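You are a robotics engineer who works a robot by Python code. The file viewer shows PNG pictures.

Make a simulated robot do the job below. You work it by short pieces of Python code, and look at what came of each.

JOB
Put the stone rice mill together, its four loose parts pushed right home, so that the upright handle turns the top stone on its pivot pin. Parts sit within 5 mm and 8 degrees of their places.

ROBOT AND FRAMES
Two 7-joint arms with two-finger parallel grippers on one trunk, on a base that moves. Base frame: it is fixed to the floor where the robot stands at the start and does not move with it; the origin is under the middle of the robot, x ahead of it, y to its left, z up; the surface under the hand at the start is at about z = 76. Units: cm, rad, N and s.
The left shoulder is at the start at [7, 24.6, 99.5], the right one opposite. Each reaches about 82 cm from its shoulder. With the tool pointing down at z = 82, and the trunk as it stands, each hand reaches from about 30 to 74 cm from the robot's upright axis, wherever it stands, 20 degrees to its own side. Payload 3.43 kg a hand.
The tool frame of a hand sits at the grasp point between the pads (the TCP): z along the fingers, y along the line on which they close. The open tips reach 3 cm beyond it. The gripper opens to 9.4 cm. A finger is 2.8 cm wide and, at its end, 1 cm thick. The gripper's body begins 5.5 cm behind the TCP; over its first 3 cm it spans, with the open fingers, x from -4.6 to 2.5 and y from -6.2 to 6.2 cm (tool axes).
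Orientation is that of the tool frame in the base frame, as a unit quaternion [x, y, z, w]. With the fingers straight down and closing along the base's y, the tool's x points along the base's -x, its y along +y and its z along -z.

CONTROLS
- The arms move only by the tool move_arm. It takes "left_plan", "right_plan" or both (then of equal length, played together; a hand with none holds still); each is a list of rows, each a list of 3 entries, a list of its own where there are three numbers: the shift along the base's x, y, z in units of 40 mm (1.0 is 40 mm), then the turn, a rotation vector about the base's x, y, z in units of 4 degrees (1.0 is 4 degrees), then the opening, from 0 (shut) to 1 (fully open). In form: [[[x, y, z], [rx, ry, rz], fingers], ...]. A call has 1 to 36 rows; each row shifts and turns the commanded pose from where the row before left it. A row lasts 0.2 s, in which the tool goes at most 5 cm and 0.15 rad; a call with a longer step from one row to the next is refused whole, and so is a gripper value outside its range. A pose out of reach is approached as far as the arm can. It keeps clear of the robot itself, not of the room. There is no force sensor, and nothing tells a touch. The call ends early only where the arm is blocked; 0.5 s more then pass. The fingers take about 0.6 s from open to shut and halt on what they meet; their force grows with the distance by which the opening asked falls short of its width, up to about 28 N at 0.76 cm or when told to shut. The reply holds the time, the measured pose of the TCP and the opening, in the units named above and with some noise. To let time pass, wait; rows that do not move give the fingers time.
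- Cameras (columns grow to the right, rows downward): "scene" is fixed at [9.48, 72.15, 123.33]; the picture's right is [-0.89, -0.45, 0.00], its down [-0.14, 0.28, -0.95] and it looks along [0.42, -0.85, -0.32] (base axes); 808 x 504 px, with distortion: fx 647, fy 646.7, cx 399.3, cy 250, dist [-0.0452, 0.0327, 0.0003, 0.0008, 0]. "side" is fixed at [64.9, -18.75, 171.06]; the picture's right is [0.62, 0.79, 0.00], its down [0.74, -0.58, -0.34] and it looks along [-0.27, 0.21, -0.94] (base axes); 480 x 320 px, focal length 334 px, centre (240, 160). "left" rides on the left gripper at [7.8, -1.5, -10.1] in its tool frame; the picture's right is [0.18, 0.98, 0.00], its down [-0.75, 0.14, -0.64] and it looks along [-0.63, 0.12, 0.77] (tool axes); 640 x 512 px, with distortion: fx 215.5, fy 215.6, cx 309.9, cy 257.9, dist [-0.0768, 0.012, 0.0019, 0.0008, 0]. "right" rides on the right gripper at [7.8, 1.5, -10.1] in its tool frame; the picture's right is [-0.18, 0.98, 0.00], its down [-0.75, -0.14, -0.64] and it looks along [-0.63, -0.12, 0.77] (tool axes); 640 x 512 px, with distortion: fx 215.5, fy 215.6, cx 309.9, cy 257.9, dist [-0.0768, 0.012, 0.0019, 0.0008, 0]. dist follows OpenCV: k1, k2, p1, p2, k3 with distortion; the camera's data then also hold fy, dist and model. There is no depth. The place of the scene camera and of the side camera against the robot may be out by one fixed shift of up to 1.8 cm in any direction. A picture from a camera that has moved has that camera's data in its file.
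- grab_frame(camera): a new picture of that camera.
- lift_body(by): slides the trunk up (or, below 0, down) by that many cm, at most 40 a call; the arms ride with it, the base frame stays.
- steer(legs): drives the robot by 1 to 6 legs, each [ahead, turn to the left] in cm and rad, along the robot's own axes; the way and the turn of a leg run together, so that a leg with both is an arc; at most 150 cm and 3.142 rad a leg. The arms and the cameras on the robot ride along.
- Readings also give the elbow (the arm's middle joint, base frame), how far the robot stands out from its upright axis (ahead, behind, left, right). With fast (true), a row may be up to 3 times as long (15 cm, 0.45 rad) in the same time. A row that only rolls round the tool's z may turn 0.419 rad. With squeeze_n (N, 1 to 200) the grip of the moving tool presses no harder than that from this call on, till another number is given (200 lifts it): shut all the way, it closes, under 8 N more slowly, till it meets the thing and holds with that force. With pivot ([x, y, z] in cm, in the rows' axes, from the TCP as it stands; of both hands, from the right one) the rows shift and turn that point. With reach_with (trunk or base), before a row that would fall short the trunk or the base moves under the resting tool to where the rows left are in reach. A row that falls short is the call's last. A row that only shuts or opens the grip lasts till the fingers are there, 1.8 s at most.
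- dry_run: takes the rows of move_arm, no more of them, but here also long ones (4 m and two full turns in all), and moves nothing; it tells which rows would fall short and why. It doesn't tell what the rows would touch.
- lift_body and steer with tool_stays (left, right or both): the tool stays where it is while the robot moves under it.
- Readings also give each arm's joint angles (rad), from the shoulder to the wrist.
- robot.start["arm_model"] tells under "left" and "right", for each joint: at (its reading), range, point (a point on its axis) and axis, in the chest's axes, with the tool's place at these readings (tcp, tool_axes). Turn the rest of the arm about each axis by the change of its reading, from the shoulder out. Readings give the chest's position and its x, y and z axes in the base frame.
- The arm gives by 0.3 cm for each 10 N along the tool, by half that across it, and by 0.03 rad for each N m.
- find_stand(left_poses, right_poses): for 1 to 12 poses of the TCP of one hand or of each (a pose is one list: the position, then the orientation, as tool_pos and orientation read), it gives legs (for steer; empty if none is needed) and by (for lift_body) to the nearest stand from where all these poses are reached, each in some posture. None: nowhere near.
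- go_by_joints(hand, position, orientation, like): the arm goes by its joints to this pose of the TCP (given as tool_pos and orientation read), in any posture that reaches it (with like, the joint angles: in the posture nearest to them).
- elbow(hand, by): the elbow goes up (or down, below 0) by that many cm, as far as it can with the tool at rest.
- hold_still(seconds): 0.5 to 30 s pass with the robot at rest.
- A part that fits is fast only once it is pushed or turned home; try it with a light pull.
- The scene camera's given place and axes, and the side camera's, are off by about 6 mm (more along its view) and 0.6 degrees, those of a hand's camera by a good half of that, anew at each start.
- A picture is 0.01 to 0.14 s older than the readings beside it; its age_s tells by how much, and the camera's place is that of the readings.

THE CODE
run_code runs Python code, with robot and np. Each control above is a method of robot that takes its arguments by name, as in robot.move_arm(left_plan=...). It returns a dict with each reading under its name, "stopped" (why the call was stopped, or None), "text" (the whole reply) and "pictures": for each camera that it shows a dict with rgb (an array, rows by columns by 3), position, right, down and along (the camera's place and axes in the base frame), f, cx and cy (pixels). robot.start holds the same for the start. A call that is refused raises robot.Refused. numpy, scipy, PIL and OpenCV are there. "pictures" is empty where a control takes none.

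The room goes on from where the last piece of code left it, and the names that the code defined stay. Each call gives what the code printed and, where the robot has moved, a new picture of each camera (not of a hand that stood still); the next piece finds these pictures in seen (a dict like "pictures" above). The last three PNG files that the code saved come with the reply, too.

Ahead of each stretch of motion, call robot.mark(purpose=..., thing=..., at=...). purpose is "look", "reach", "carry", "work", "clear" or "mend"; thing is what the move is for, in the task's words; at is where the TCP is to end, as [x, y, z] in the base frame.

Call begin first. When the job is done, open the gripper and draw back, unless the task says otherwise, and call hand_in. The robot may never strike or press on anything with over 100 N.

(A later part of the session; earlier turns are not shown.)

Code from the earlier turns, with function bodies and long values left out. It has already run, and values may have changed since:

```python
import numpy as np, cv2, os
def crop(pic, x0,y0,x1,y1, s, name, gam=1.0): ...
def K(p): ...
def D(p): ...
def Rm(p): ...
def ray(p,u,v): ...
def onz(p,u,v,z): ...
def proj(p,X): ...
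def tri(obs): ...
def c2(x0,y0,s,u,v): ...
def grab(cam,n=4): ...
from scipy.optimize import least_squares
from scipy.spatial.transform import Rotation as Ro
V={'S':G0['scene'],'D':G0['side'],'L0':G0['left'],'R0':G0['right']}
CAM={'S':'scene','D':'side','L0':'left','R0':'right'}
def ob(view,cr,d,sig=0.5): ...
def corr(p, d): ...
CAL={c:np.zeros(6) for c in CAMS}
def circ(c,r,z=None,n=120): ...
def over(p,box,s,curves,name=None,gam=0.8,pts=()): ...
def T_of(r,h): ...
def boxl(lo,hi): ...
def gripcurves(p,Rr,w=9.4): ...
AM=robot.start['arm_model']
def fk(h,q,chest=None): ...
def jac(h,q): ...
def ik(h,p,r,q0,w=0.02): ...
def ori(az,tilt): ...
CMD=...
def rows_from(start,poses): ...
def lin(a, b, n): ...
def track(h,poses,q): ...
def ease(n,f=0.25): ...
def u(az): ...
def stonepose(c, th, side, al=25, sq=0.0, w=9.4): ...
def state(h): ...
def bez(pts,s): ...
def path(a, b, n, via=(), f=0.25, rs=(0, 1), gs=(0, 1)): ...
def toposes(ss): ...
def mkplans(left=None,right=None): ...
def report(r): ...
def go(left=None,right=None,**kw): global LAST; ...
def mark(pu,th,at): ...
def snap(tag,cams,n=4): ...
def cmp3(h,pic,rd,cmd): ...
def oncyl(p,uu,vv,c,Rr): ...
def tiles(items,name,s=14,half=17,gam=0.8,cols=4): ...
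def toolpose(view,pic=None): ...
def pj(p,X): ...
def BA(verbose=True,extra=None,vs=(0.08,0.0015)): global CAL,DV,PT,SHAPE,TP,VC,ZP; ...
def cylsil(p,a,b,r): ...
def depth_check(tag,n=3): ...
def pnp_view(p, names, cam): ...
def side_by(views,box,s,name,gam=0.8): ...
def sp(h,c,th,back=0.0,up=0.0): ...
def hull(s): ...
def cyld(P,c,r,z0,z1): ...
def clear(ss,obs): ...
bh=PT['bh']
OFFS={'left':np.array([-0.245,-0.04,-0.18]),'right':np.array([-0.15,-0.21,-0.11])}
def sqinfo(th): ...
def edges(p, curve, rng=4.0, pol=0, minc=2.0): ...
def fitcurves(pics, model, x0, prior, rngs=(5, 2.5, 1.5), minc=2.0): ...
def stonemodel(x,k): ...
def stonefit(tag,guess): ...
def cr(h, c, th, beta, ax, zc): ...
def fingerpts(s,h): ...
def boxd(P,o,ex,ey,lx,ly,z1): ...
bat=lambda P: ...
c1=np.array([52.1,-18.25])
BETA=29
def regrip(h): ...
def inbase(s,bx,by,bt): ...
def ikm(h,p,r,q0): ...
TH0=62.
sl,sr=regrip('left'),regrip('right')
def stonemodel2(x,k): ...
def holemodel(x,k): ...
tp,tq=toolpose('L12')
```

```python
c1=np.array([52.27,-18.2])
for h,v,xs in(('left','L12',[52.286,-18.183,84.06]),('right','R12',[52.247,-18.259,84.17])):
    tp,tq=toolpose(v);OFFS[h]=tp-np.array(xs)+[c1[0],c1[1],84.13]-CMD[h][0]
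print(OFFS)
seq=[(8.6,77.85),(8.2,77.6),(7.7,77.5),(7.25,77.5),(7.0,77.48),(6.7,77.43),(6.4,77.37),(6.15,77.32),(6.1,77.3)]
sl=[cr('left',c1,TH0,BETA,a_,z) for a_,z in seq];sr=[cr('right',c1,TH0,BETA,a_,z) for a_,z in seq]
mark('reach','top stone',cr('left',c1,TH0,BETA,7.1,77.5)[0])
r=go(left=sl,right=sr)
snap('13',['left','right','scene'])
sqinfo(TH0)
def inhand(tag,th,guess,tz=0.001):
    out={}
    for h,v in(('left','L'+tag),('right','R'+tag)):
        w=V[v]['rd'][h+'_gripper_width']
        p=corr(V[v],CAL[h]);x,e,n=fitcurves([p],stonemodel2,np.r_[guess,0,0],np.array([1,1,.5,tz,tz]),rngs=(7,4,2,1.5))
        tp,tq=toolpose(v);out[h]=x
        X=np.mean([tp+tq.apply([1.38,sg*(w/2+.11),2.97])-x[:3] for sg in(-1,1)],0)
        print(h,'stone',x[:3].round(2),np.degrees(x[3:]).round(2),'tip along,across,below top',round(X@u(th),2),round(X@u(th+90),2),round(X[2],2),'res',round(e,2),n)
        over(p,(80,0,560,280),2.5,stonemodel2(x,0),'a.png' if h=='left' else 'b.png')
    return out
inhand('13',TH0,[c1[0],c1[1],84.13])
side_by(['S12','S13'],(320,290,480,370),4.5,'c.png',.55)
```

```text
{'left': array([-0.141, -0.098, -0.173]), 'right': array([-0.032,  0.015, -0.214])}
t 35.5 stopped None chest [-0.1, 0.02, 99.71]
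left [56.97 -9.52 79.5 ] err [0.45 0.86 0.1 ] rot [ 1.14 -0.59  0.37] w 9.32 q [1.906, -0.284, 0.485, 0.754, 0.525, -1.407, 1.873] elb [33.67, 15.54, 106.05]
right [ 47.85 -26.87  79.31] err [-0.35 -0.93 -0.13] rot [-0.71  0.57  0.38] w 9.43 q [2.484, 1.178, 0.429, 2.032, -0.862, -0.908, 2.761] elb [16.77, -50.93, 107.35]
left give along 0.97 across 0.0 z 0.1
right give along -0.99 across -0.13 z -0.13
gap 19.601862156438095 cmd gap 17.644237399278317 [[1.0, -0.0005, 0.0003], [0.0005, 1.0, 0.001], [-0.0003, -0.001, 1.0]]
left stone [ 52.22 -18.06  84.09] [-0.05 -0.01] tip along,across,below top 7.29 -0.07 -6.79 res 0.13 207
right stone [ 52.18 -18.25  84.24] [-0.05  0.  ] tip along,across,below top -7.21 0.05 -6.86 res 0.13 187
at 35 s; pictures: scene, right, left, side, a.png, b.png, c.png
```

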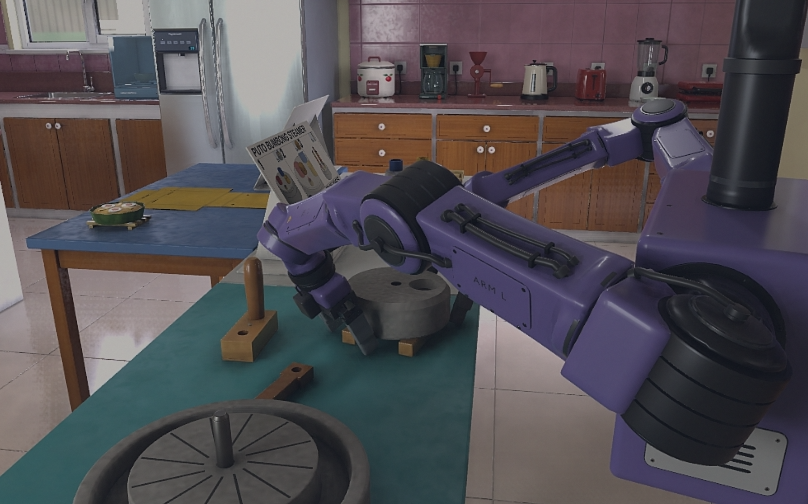

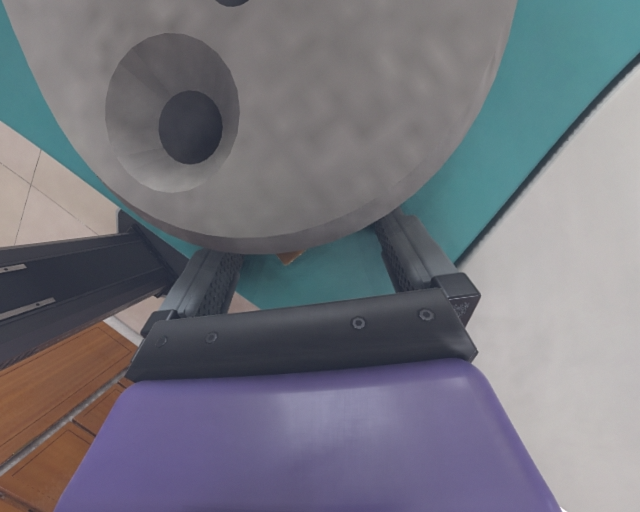

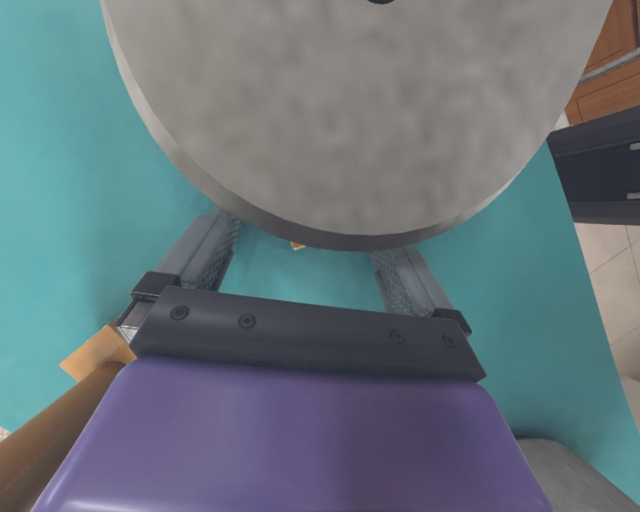

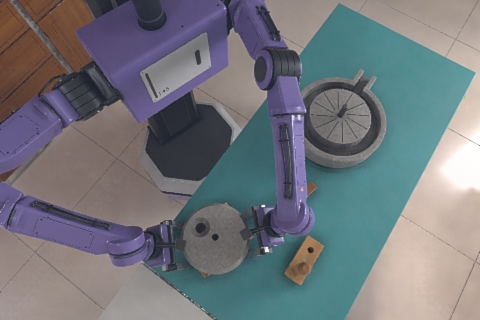

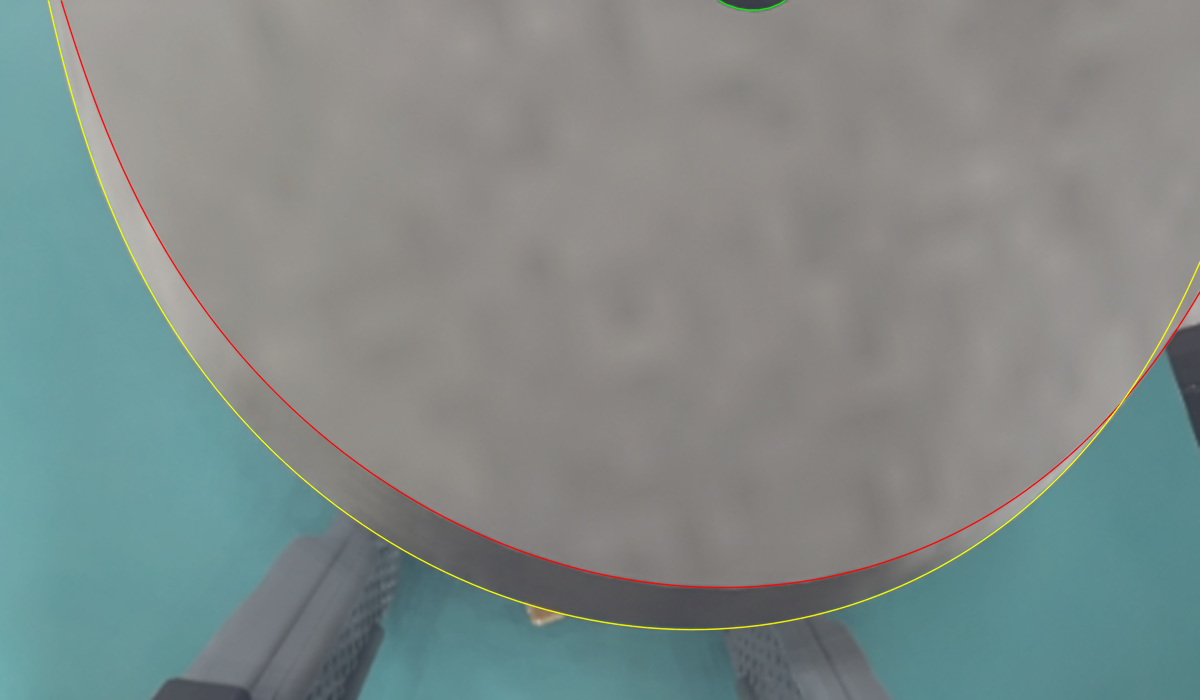

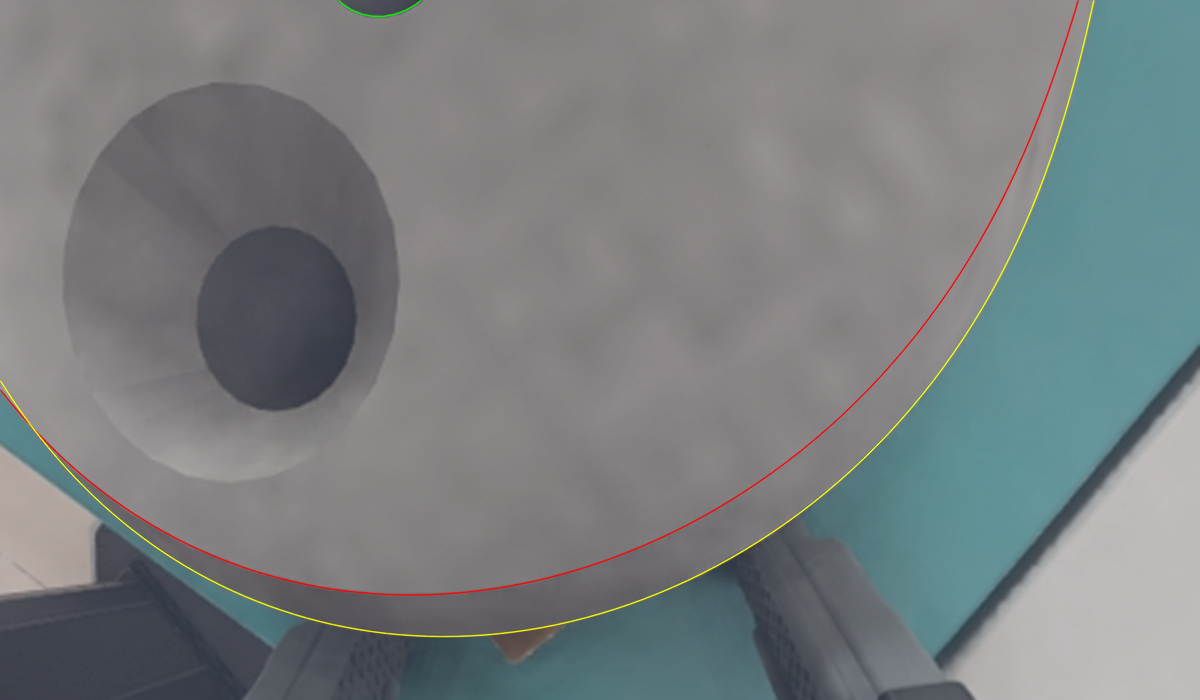

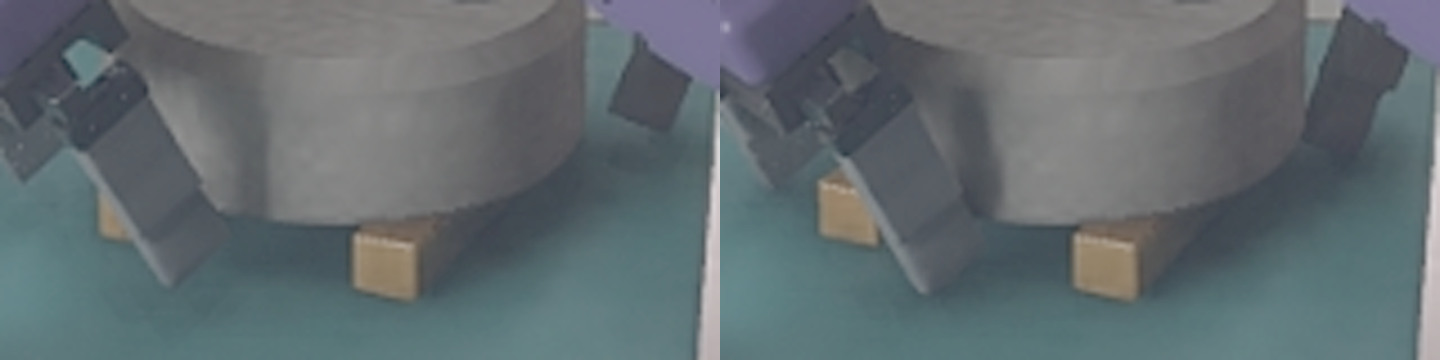

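```python
zs=(0.15,0.5,1.0,1.6,2.1,2.4,2.5)
sl=[cr('left',c1,TH0,BETA,6.1,77.3+z) for z in zs];sr=[cr('right',c1,TH0,BETA,6.1,77.3+z) for z in zs]
mark('carry','top stone',cr('left',bh,104,BETA,7.2,84)[0])
r=go(left=sl,right=sr)
snap('14',['left','right','scene'])
sqinfo(TH0)
tpl,_=toolpose('L14');tpr,_=toolpose('R14');tl0,_=toolpose('L13');tr0,_=toolpose('R13')
g=np.array([52.2,-18.15,84.16])+(tpl+tpr-tl0-tr0)/2;print(g)
f14=inhand('14',TH0,g,0.02)
side_by(['S13','S14'],(320,270,480,370),4.5,'c.png',.55)
```

```text
t 37.2 stopped None chest [0.44, -0.16, 99.63]
left [57.27 -9.53 81.06] err [ 0.75  0.85 -0.84] rot [ 2.   -0.5   0.19] w 9.33 q [1.946, -0.284, 0.494, 0.763, 0.532, -1.44, 1.908] elb [33.8, 15.19, 107.21]
right [ 48.02 -26.79  80.62] err [-0.18 -0.85 -1.32] rot [-1.44  1.36  0.35] w 9.43 q [2.534, 1.161, 0.422, 2.033, -0.822, -0.96, 2.791] elb [16.51, -50.75, 108.58]
left give along 1.1 across -0.27 z -0.84
right give along -0.83 across -0.25 z -1.32
gap 19.58733519394611 cmd gap 17.644237399278317 [[1.0, 0.0, -0.0041], [0.0, 1.0, 0.0016], [0.0041, -0.0016, 1.0]]
[ 52.553 -18.142  85.658]
left stone [ 52.5  -18.17  85.54] [ 1.02 -0.08] tip along,across,below top 7.39 -0.02 -6.66 res 0.14 212
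right stone [ 52.55 -18.35  85.72] [ 0.98 -0.13] tip along,across,below top -7.1 0.1 -7.02 res 0.11 182
at 37 s; pictures: scene, right, left, side, a.png, b.png, c.png
```

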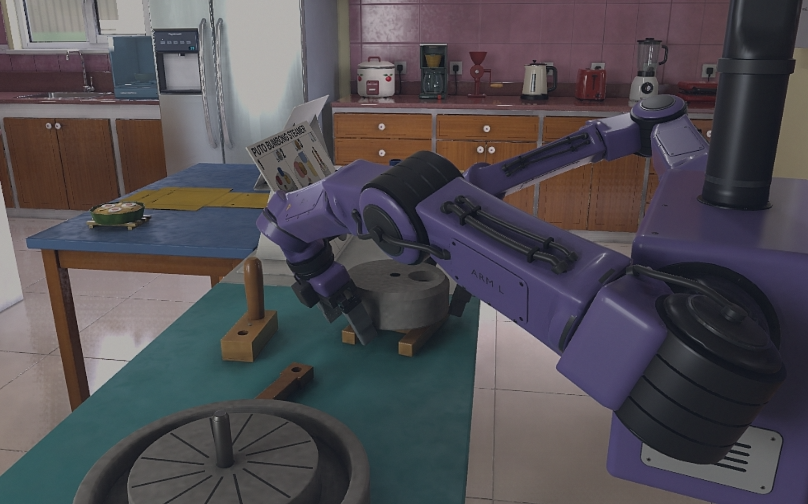

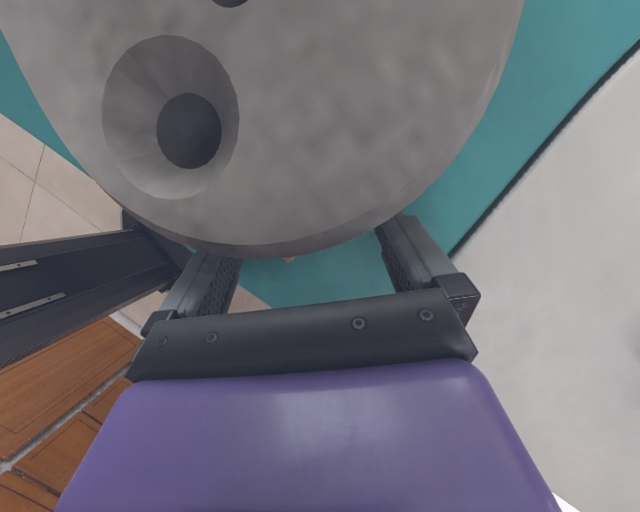

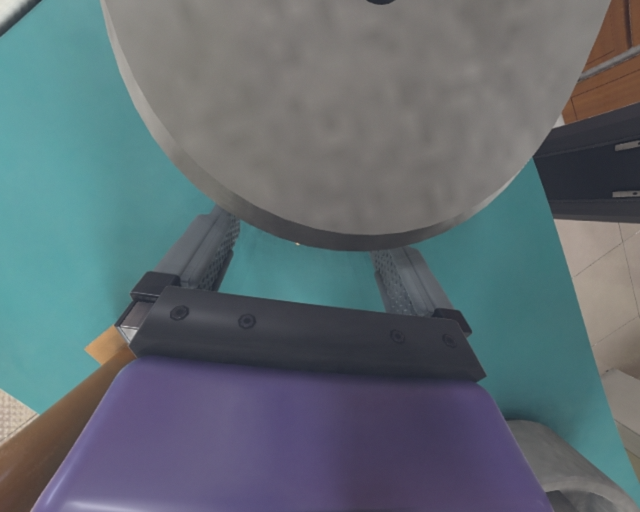

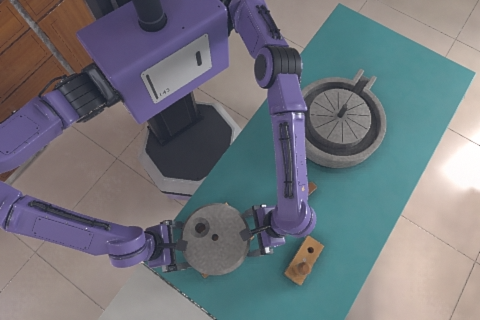

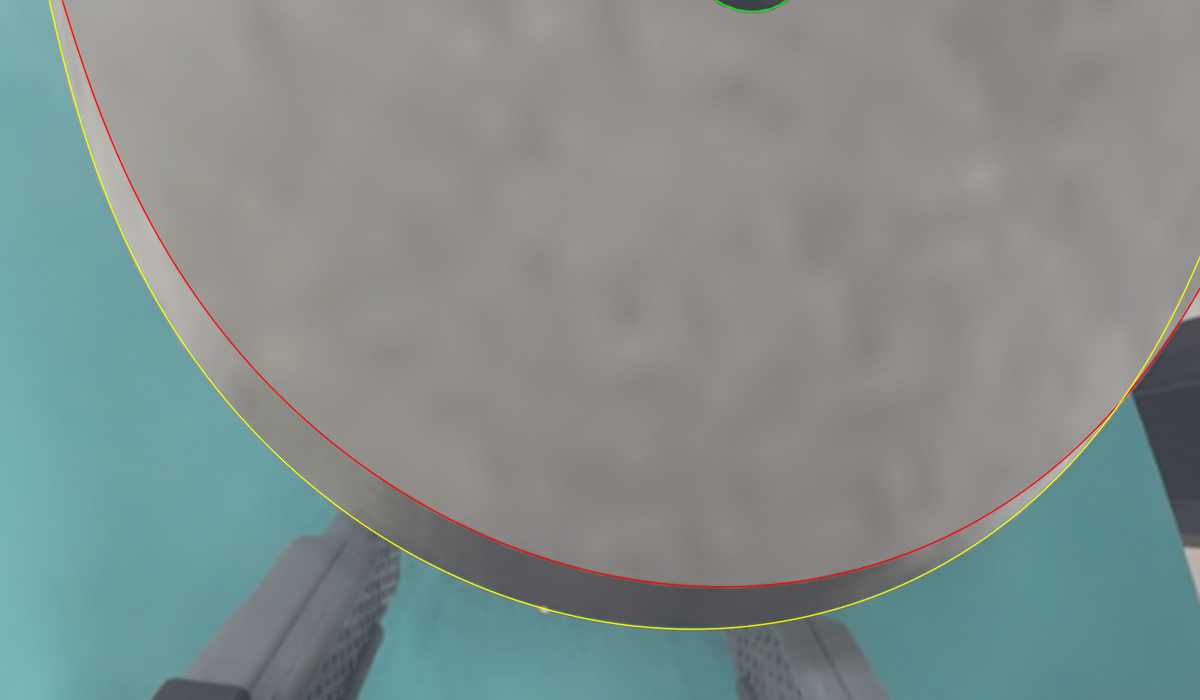

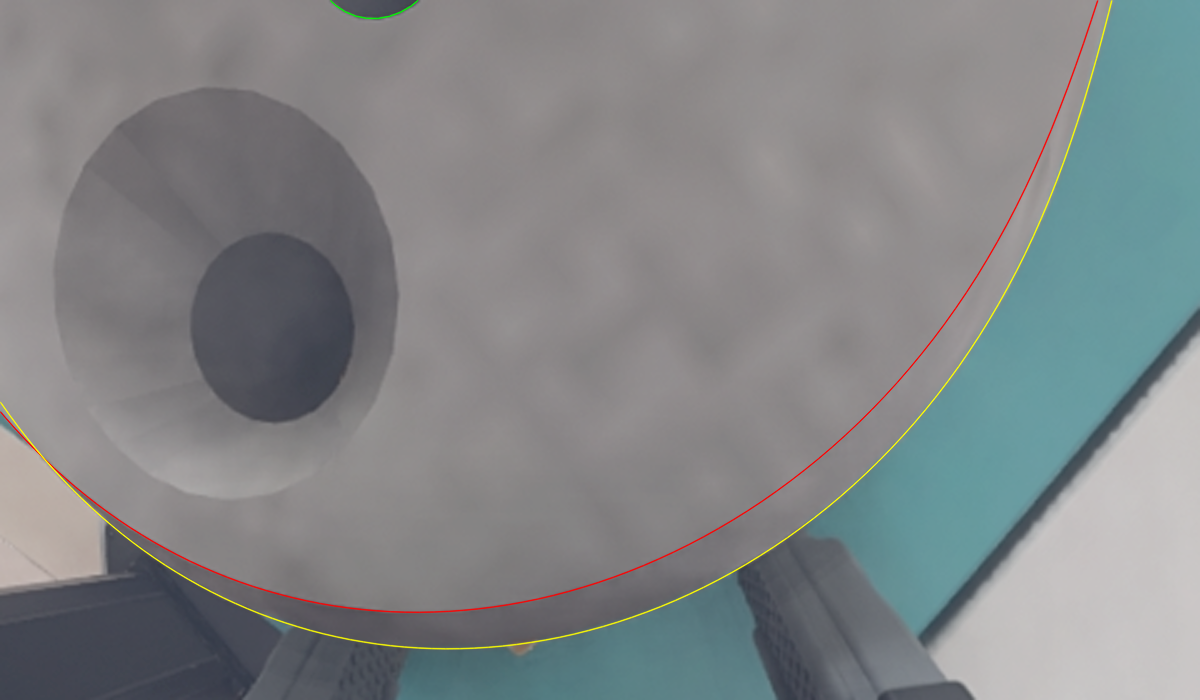

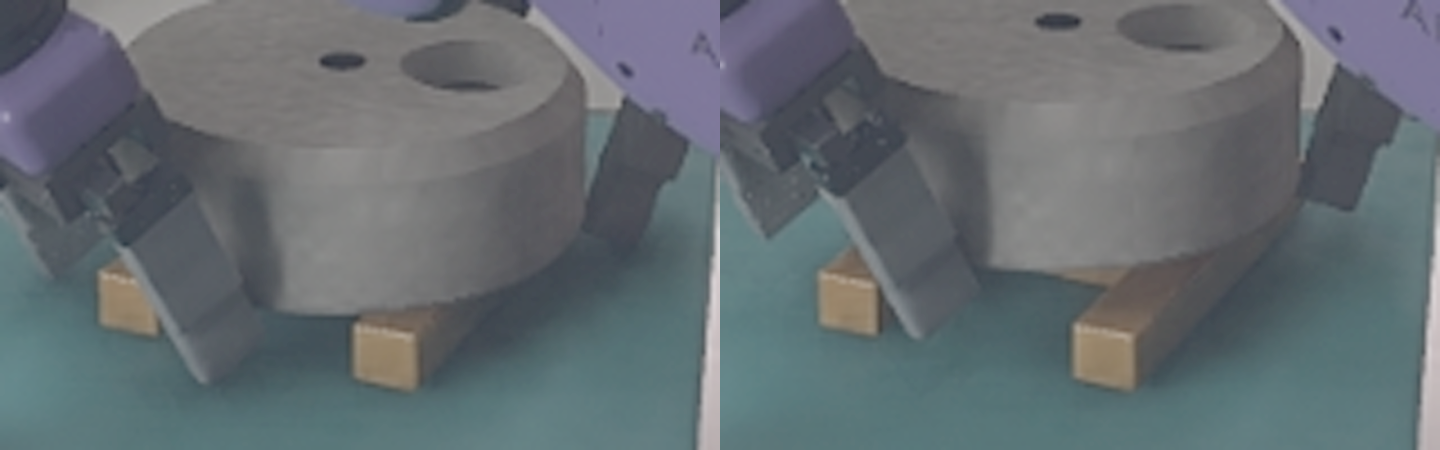

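```python
TH1=104.
cend=np.array([bh[0]-0.3,bh[1]+0.05])
A0=np.array([c1[0],c1[1],79.8]);A1=np.array([cend[0],cend[1],91.2])
cp=path((A0,0,0,1),(A1,0,0,1),36,via=[A0+[0,0,11],A0+[-1,6,14],np.array([47.5,20,93.5])],f=0.18)
def thof(p): return TH0+(TH1-TH0)*np.clip((p[1]-A0[1])/(A1[1]-A0[1]),0,1)
sl=[cr('left',s[0],thof(s[0]),BETA,6.1,s[0][2]) for s in cp];sr=[cr('right',s[0],thof(s[0]),BETA,6.1,s[0][2]) for s in cp]
print([tuple(s[0].round(1)) for s in cp[::3]])
print('max step',max(np.linalg.norm(a[0]-b[0]) for a,b in zip(sl[1:],sl[:-1])))
sag=np.array([0.3,0,-1.1])
for h,ss in(('left',sl),('right',sr)):
    P=[np.r_[fingerpts(s,h),hull(s)]+sag for s in ss]
    print(h,'handle',round(min(cyld(p,PT['hant'],1.5,76,89.4) for p in P),1),'pin',round(min(cyld(p,bh,0.8,80,89.4) for p in P),1),'mill',round(min(cyld(p,bh,14,76,83.9) for p in P),1))
    o=track(h,toposes(ss),np.array(LAST[h+'_joint angles']))
    print([(i,o[i][0].round(2)) for i in(10,20,28,35)],max(e for q,e in o))
print('stone over pin',[round(s[0][2]-0.25-89.36,1) for s in cp if np.linalg.norm(s[0][:2]-bh[:2])<11])
print(robot.dry_run(**mkplans(left=sl,right=sr))['text'])
# margin probe: same path, overshooting by 2 cm in x and y
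ex_=lambda ss:[(s[0]+np.array([2,2,0])*i/35,*s[1:]) for i,s in enumerate(ss)]
print(robot.dry_run(**mkplans(left=ex_(sl),right=ex_(sr)))['text'])
```

```text
[(np.float64(52.3), np.float64(-18.2), np.float64(79.9)), (np.float64(52.2), np.float64(-18.1), np.float64(82.2)), (np.float64(52.0), np.float64(-16.3), np.float64(86.7)), (np.float64(51.4), np.float64(-11.7), np.float64(89.9)), (np.float64(50.7), np.float64(-6.2), np.float64(91.5)), (np.float64(50.0), np.float64(-0.5), np.float64(92.3)), (np.float64(49.3), np.float64(5.2), np.float64(92.6)), (np.float64(48.6), np.float64(10.9), np.float64(92.7)), (np.float64(47.9), np.float64(16.7), np.float64(92.6)), (np.float64(47.2), np.float64(22.4), np.float64(92.3)), (np.float64(46.6), np.float64(27.8), np.float64(91.8)), (np.float64(46.2), np.float64(30.9), np.float64(91.3))]
max step 2.040729285766336
left handle 5.1 pin 3.7 mill 4.8
[(10, array([ 2.36, -0.02,  0.52,  1.22,  0.58, -1.41,  1.94])), (20, array([ 2.75,  0.36,  0.2 ,  1.73,  0.47, -1.28,  1.85])), (28, array([ 2.97,  0.43, -0.24,  1.82,  0.52, -1.33,  1.7 ])), (35, array([ 2.97,  0.4 , -0.46,  1.79,  0.62, -1.37,  1.58]))] 2.949629643008085e-05
right handle 15.4 pin 6.9 mill 4.8
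[(10, array([ 2.61,  0.94,  0.66,  1.99, -0.5 , -1.11,  2.86])), (20, array([ 2.36,  0.45,  0.98,  1.74, -0.31, -1.05,  2.79])), (28, array([ 2.16, -0.  ,  1.15,  1.27, -0.21, -1.19,  2.71])), (35, array([ 2.03, -0.29,  1.19,  0.87, -0.14, -1.36,  2.66]))] 6.313124372026228e-06
stone over pin [np.float64(2.8), np.float64(2.7), np.float64(2.5), np.float64(2.3), np.float64(2.2), np.float64(2.0), np.float64(1.8), np.float64(1.7), np.float64(1.6), np.float64(1.6)]
every row is in reach
right hand would fall short: row 34 (row 34: the arm would meet the robot's body; short by 0.9 cm and 0.017 rad; the last pose is in reach with the trunk moved by 15.0 cm; with reach_with the robot looks for a place from which the rows are in reach)
at 37 s; pictures: scene, side
```

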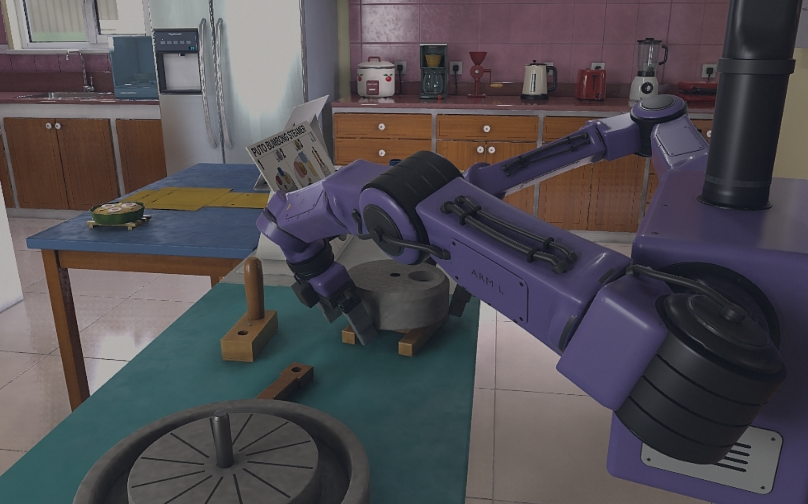

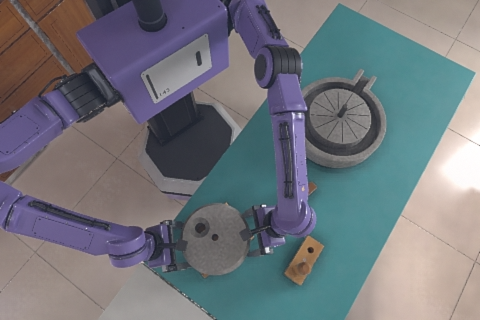

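```python
def carryplan(th1,over=(0,0,0),n=26,down=True):
    A1=np.array([cend[0],cend[1],91.2])+over
    cp=path((A0,0,0,1),(A1,0,0,1),n,via=[A0+[0,0,11],A0+[-1,6,14],np.array([47.5,20,93.5])+over],f=0.18)
    P=[s[0] for s in cp]
    T=[TH0+(th1-TH0)*np.clip((p[1]-A0[1])/(A1[1]-A0[1]),0,1) for p in P]
    if down:
        for z in np.linspace(90.2,84,7): P.append(np.array([A1[0],A1[1],z]));T.append(th1)
    return [cr('left',p,t,BETA,6.1,p[2]) for p,t in zip(P,T)],[cr('right',p,t,BETA,6.1,p[2]) for p,t in zip(P,T)]
for th1 in(85,90,95,100,104):
    for ov in[(0,0,0),(0,1,0),(0,2,0),(0,3,0),(0,4.5,0),(2,2,0)]:
        a,b=carryplan(th1,np.array(ov,float));t=robot.dry_run(**mkplans(left=a,right=b))['text']
        print(th1,ov,t[:130])
```

```text
85 (0, 0, 0) every row is in reach
85 (0, 1, 0) every row is in reach
85 (0, 2, 0) every row is in reach
85 (0, 3, 0) every row is in reach
85 (0, 4.5, 0) right hand would fall short: row 24, 25, 26 (row 24: the arm would meet the robot's body; short by 0.7 cm and 0.0 rad; the last po
85 (2, 2, 0) every row is in reach
90 (0, 0, 0) every row is in reach
90 (0, 1, 0) every row is in reach
90 (0, 2, 0) every row is in reach
90 (0, 3, 0) every row is in reach
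90 (0, 4.5, 0) right hand would fall short: row 25 (row 25: the arm would meet the robot's body; short by 0.8 cm and 0.0 rad; the last pose is in
90 (2, 2, 0) every row is in reach
95 (0, 0, 0) every row is in reach
95 (0, 1, 0) every row is in reach
95 (0, 2, 0) every row is in reach
95 (0, 3, 0) every row is in reach
95 (0, 4.5, 0) right hand would fall short: row 25 (row 25: the arm would meet the robot's body; short by 0.8 cm and 0.017 rad; the last pose is 
95 (2, 2, 0) every row is in reach
100 (0, 0, 0) every row is in reach
100 (0, 1, 0) every row is in reach
100 (0, 2, 0) every row is in reach
100 (0, 3, 0) right hand would fall short: row 26 (row 26: the arm would meet the robot's body; short by 0.3 cm and 0.0 rad; the last pose is in
100 (0, 4.5, 0) right hand would fall short: row 24 (row 24: the arm would meet the robot's body; short by 0.9 cm and 0.017 rad; the last pose is 
100 (2, 2, 0) right hand would fall short: row 26 (row 26: the arm would meet the robot's body; short by 0.3 cm and 0.0 rad; the last pose is in
104 (0, 0, 0) every row is in reach
104 (0, 1, 0) every row is in reach
104 (0, 2, 0) every row is in reach
104 (0, 3, 0) right hand would fall short: row 25 (row 25: the arm would meet the robot's body; short by 0.8 cm and 0.017 rad; the last pose is 
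104 (0, 4.5, 0) right hand would fall short: row 24 (row 24: the arm would meet the robot's body; short by 1.7 cm and 0.017 rad; no clear posture 
104 (2, 2, 0) right hand would fall short: row 24 (row 24: the arm would meet the robot's body; short by 0.6 cm and 0.0 rad; the last pose is in
at 37 s; pictures: scene, side
```

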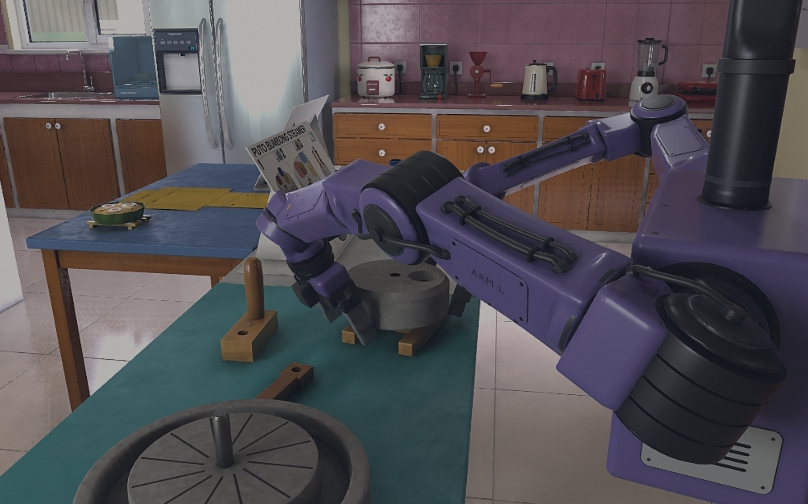

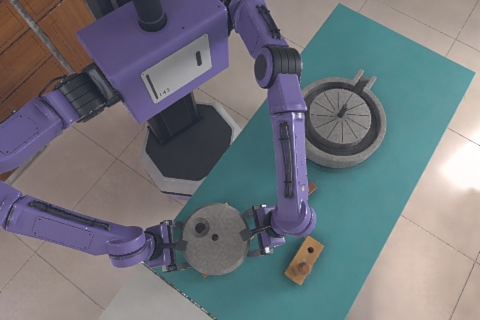

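```python
TH1=100.
sl,sr=carryplan(TH1,np.zeros(3),n=36,down=False)
print(robot.dry_run(**mkplans(left=sl,right=sr))['text'])
mark('carry','top stone',cr('left',bh,TH1,BETA,7.2,84)[0])
r=go(left=sl,right=sr)
snap('15',['left','right','scene','side'])
sqinfo(TH1)
tpl,_=toolpose('L15');tpr,_=toolpose('R15');tl0,_=toolpose('L14');tr0,_=toolpose('R14')
g=np.array([52.52,-18.25,85.63])+(tpl+tpr-tl0-tr0)/2;print(g,bh)
f15=inhand('15',TH1,g,0.02)
```

```text
every row is in reach
t 45.1 stopped None chest [0.3, 0.34, 99.51]
left [44.69 41.33 92.49] err [-0.07  1.17 -0.81] rot [1.76 0.65 0.68] w 9.35 q [2.955, 0.463, -0.419, 1.744, 0.524, -1.391, 1.595] elb [14.61, 38.61, 123.73]
right [48.15 22.01 92.08] err [ 0.46 -0.81 -1.26] rot [-2.49  0.07  0.88] w 9.43 q [2.133, -0.281, 1.049, 0.97, -0.028, -1.267, 2.642] elb [30.79, -14.0, 112.68]
left give along 1.17 across -0.13 z -0.81
right give along -0.88 across -0.31 z -1.26
gap 19.631660653138844 cmd gap 17.585806984510857 [[1.0, 0.0, -0.0039], [0.0, 1.0, -0.0029], [0.0039, 0.0029, 1.0]]
[46.416 31.5   97.099] [46.44  31.397 83.81 ]
left stone [46.55 31.44 97.08] [1.3  0.63] tip along,across,below top 7.42 0.06 -6.59 res 0.13 207
right stone [46.5  31.44 97.11] [1.31 0.64] tip along,across,below top -7.05 0.02 -7.07 res 0.13 183
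at 45 s; pictures: scene, right, left, side, a.png, b.png
```

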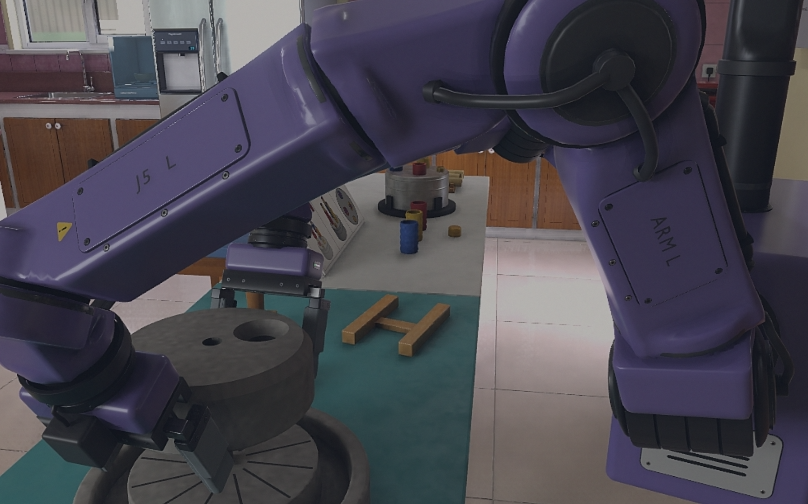

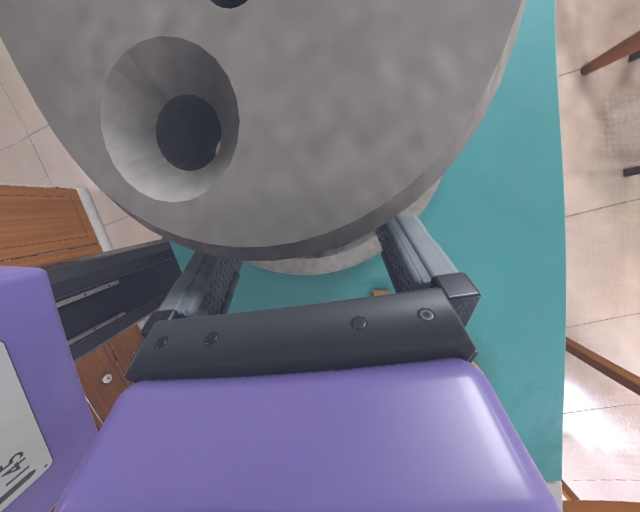

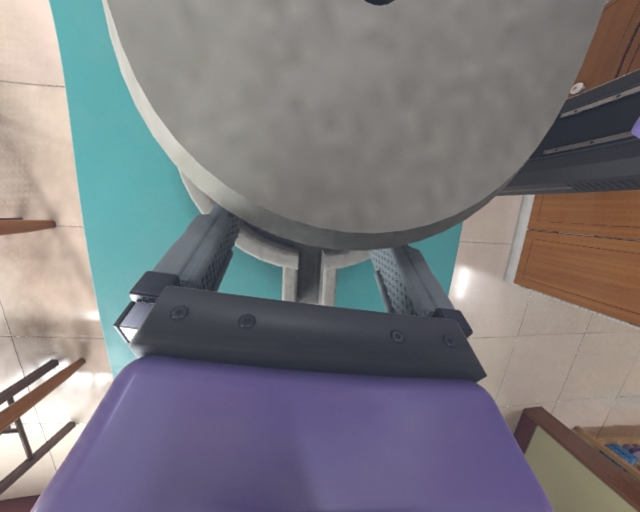

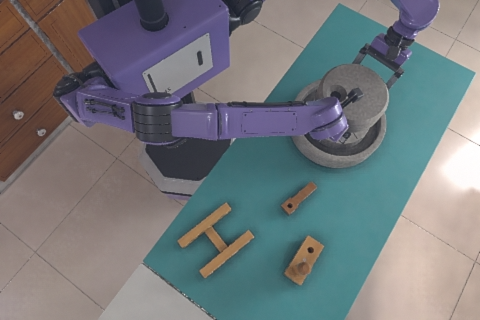

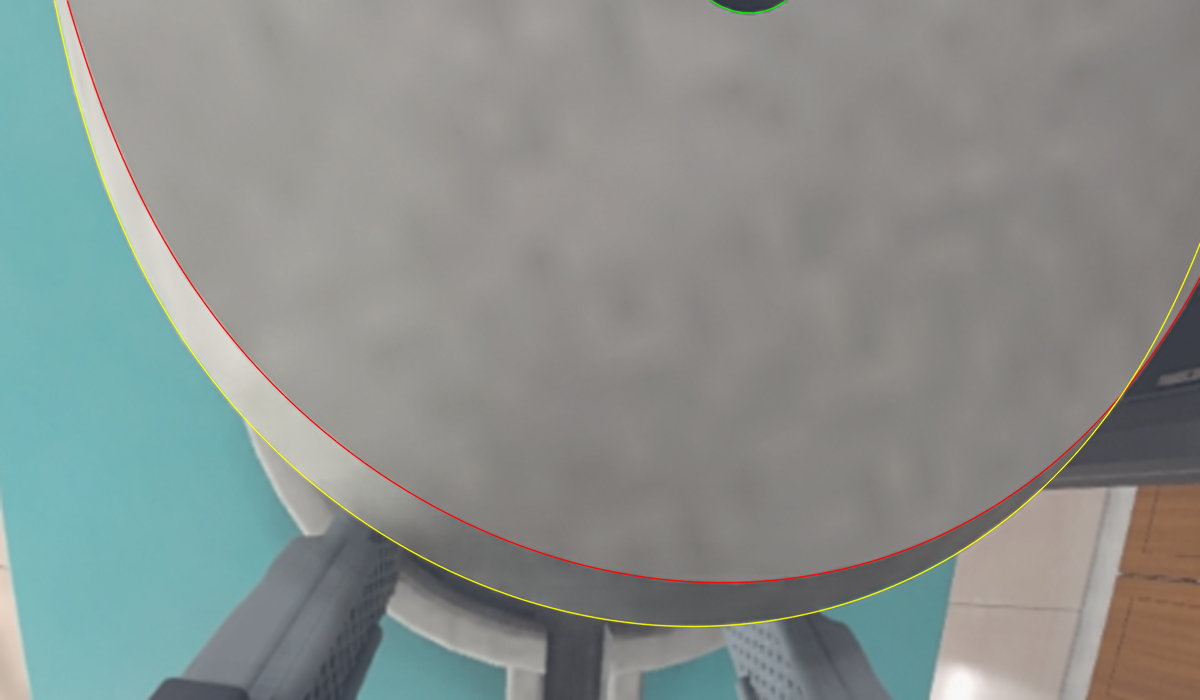

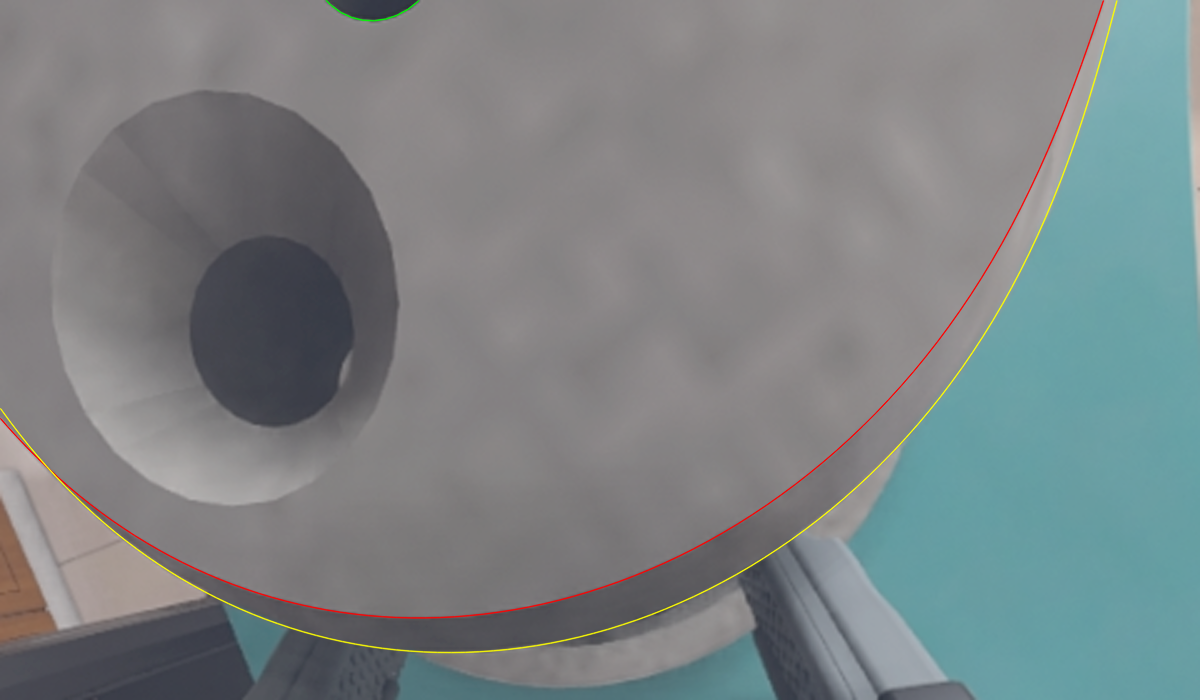

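```python
bh=PT['bh'];print(bh)
Sc=corr(V['S15'],CAL['scene']);Dc=corr(V['D15'],CAL['side'])
x0=np.r_[46.52,31.44,97.1,np.radians(1.3),np.radians(0.63)]
x,e,n=fitcurves([Sc],stonemodel,x0,np.array([1,1,.03,.003,.003]),rngs=(3,1.5));print('scene',x[:3],np.degrees(x[3:]),e,n)
x2,e,n=fitcurves([Dc],stonemodel,x0,np.array([1,1,.03,.003,.003]),rngs=(2,1.5));print('side',x2[:3],np.degrees(x2[3:]),e,n)
x3,e,n=fitcurves([Sc,Dc],stonemodel,x0,np.array([1,1,1,.003,.003]),rngs=(2,1.5));print('both',x3[:3],np.degrees(x3[3:]),e,n)
# bed in the same two cameras
for nm in('S12','D'):
    p=corr(V[nm],CAL[CAM[nm]]);xb,e,n=fitcurves([p],lambda x,k:[circ([x[0],x[1],83.86],x[2],n=200)],[bh[0],bh[1],9],np.array([1,1,.2]),rngs=(2,1.5));print('bed',nm,xb,e,n)
over(Sc,(100,290,380,504),4,stonemodel(x0,0)+[circ(bh,9)],'a.png',.55)
cb=[circ(bh,9),circ(bh,12.2,82.9),circ(bh,13.6,82.9),circ(bh,14,82.0),circ(bh,9,80.5),circ(bh,11.8,80.5)]
over(corr(V['S12'],CAL['scene']),(60,385,390,504),4,cb,'b.png',.55)
over(VC['L4'],(150,90,440,300),4,cb,'c.png',.9)
```

```text
[46.465 31.406 83.857]
scene [46.544 31.41  96.928] [1.161 0.614] 0.06790010273126611 149
side [46.545 31.412 97.065] [0.53  1.391] 0.15670171577801303 130
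both [46.518 31.45  96.955] [1.151 0.626] 0.10933581274723173 250
bed S12 [46.455 31.467  8.943] 0.08735907116907124 129
bed D [46.513 31.346  8.981] 0.09027191770646825 178
at 45 s; pictures: a.png, b.png, c.png
```

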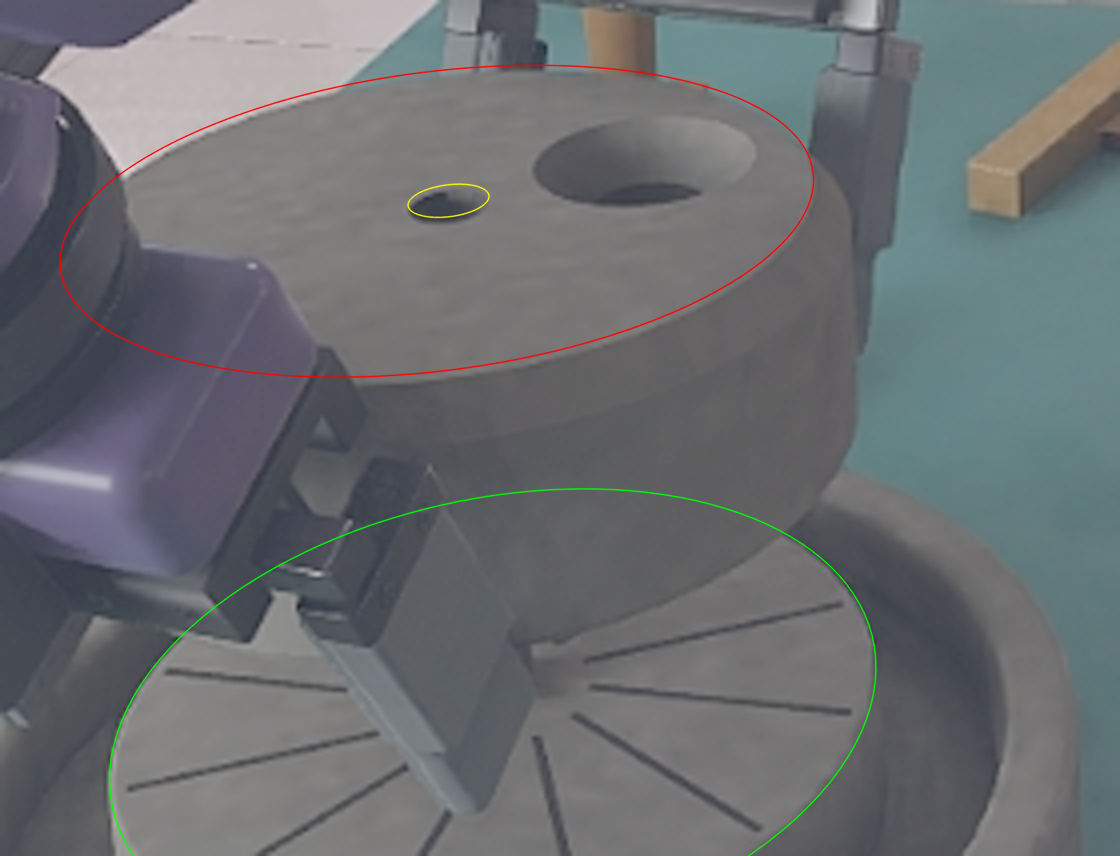

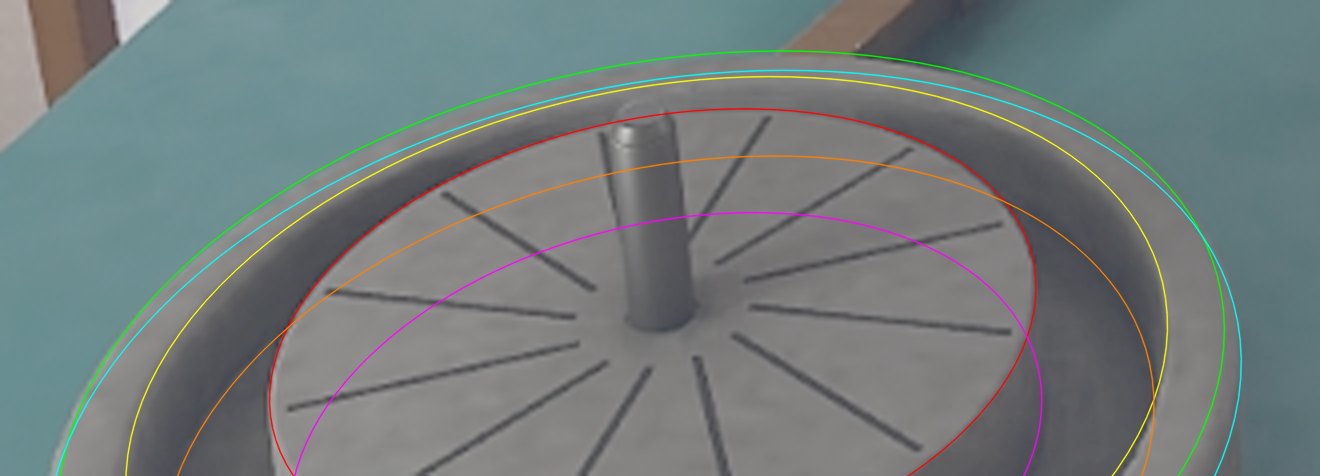

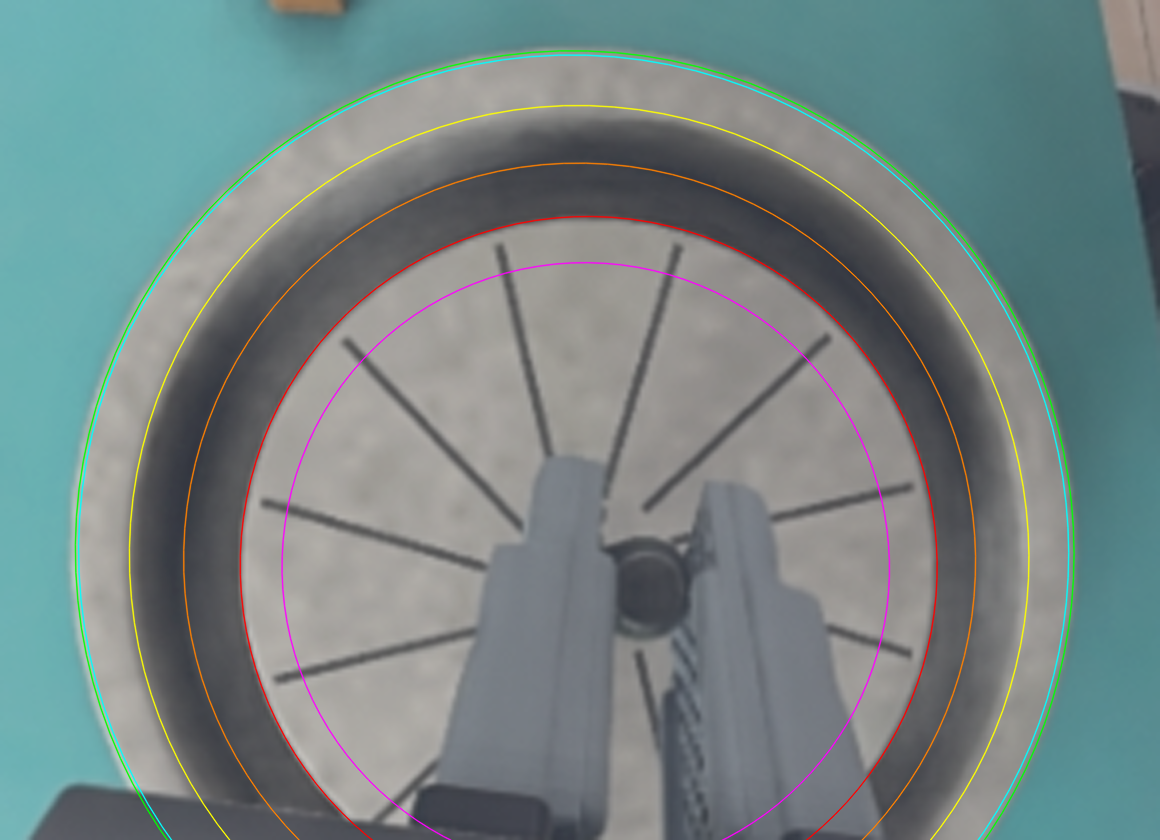

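```python
cen=cend+[0.02,-0.17]
def both(c,th,ax,z,dl=-0.17,dr=0.17): return cr('left',c,th,BETA,ax,z+dl),cr('right',c,th,BETA,ax,z+dr)
rows=[]
for s,z in zip((0.3,0.7,1,1,1,1,1,1),(91.1,90.85,90.5,90.1,89.7,89.3,89.0,88.85)):
    rows.append(both(cend+(cen-cend)*s,TH1,6.1,z,-0.17*s,0.17*s))
r=go(left=[a for a,b in rows],right=[b for a,b in rows])
snap('16',['left','right','scene'])
sqinfo(TH1)
tpl,_=toolpose('L16');tpr,_=toolpose('R16');tl0,_=toolpose('L15');tr0,_=toolpose('R15')
g=np.array([46.52,31.44,97.1])+(tpl+tpr-tl0-tr0)/2+[0,0.1,0];print(g,bh)
f16=inhand('16',TH1,g,0.02)
x,e,n=fitcurves([corr(V['S16'],CAL['scene'])],stonemodel,np.r_[g-[0,0,.13],0,0.01],np.array([.1,.1,1,.02,.02]),rngs=(4,2,1.5));print('scene',x[:3],np.degrees(x[3:]),e,n)
```

```text
t 47.0 stopped None chest [0.29, 0.32, 99.5]
left [44.76 41.07 89.92] err [-0.02  1.08 -0.86] rot [1.91 0.67 0.69] w 9.36 q [2.871, 0.401, -0.461, 1.768, 0.618, -1.332, 1.463] elb [16.37, 36.67, 123.93]
right [48.23 21.9  90.04] err [ 0.52 -0.75 -1.12] rot [-2.32  0.1   0.81] w 9.43 q [2.103, -0.269, 1.042, 1.007, -0.072, -1.213, 2.628] elb [31.3, -14.29, 112.16]
left give along 1.07 across -0.17 z -0.86
right give along -0.83 across -0.38 z -1.12
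gap 19.4818941584231 cmd gap 17.589887503809216 [[1.0, 0.0, -0.0037], [0.0, 1.0, -0.0027], [0.0037, 0.0027, 1.0]]
[46.477 31.354 94.785] [46.465 31.406 83.857]
left stone [46.37 31.54 94.67] [-1.1   0.22] tip along,across,below top 7.16 0.05 -6.92 res 0.14 207
right stone [46.52 31.49 94.89] [-1.12  0.19] tip along,across,below top -7.31 0.04 -6.74 res 0.1 199
scene [46.51  31.485 94.613] [-1.147  0.201] 0.0822504787844319 151
at 47 s; pictures: scene, right, left, side, a.png, b.png
```

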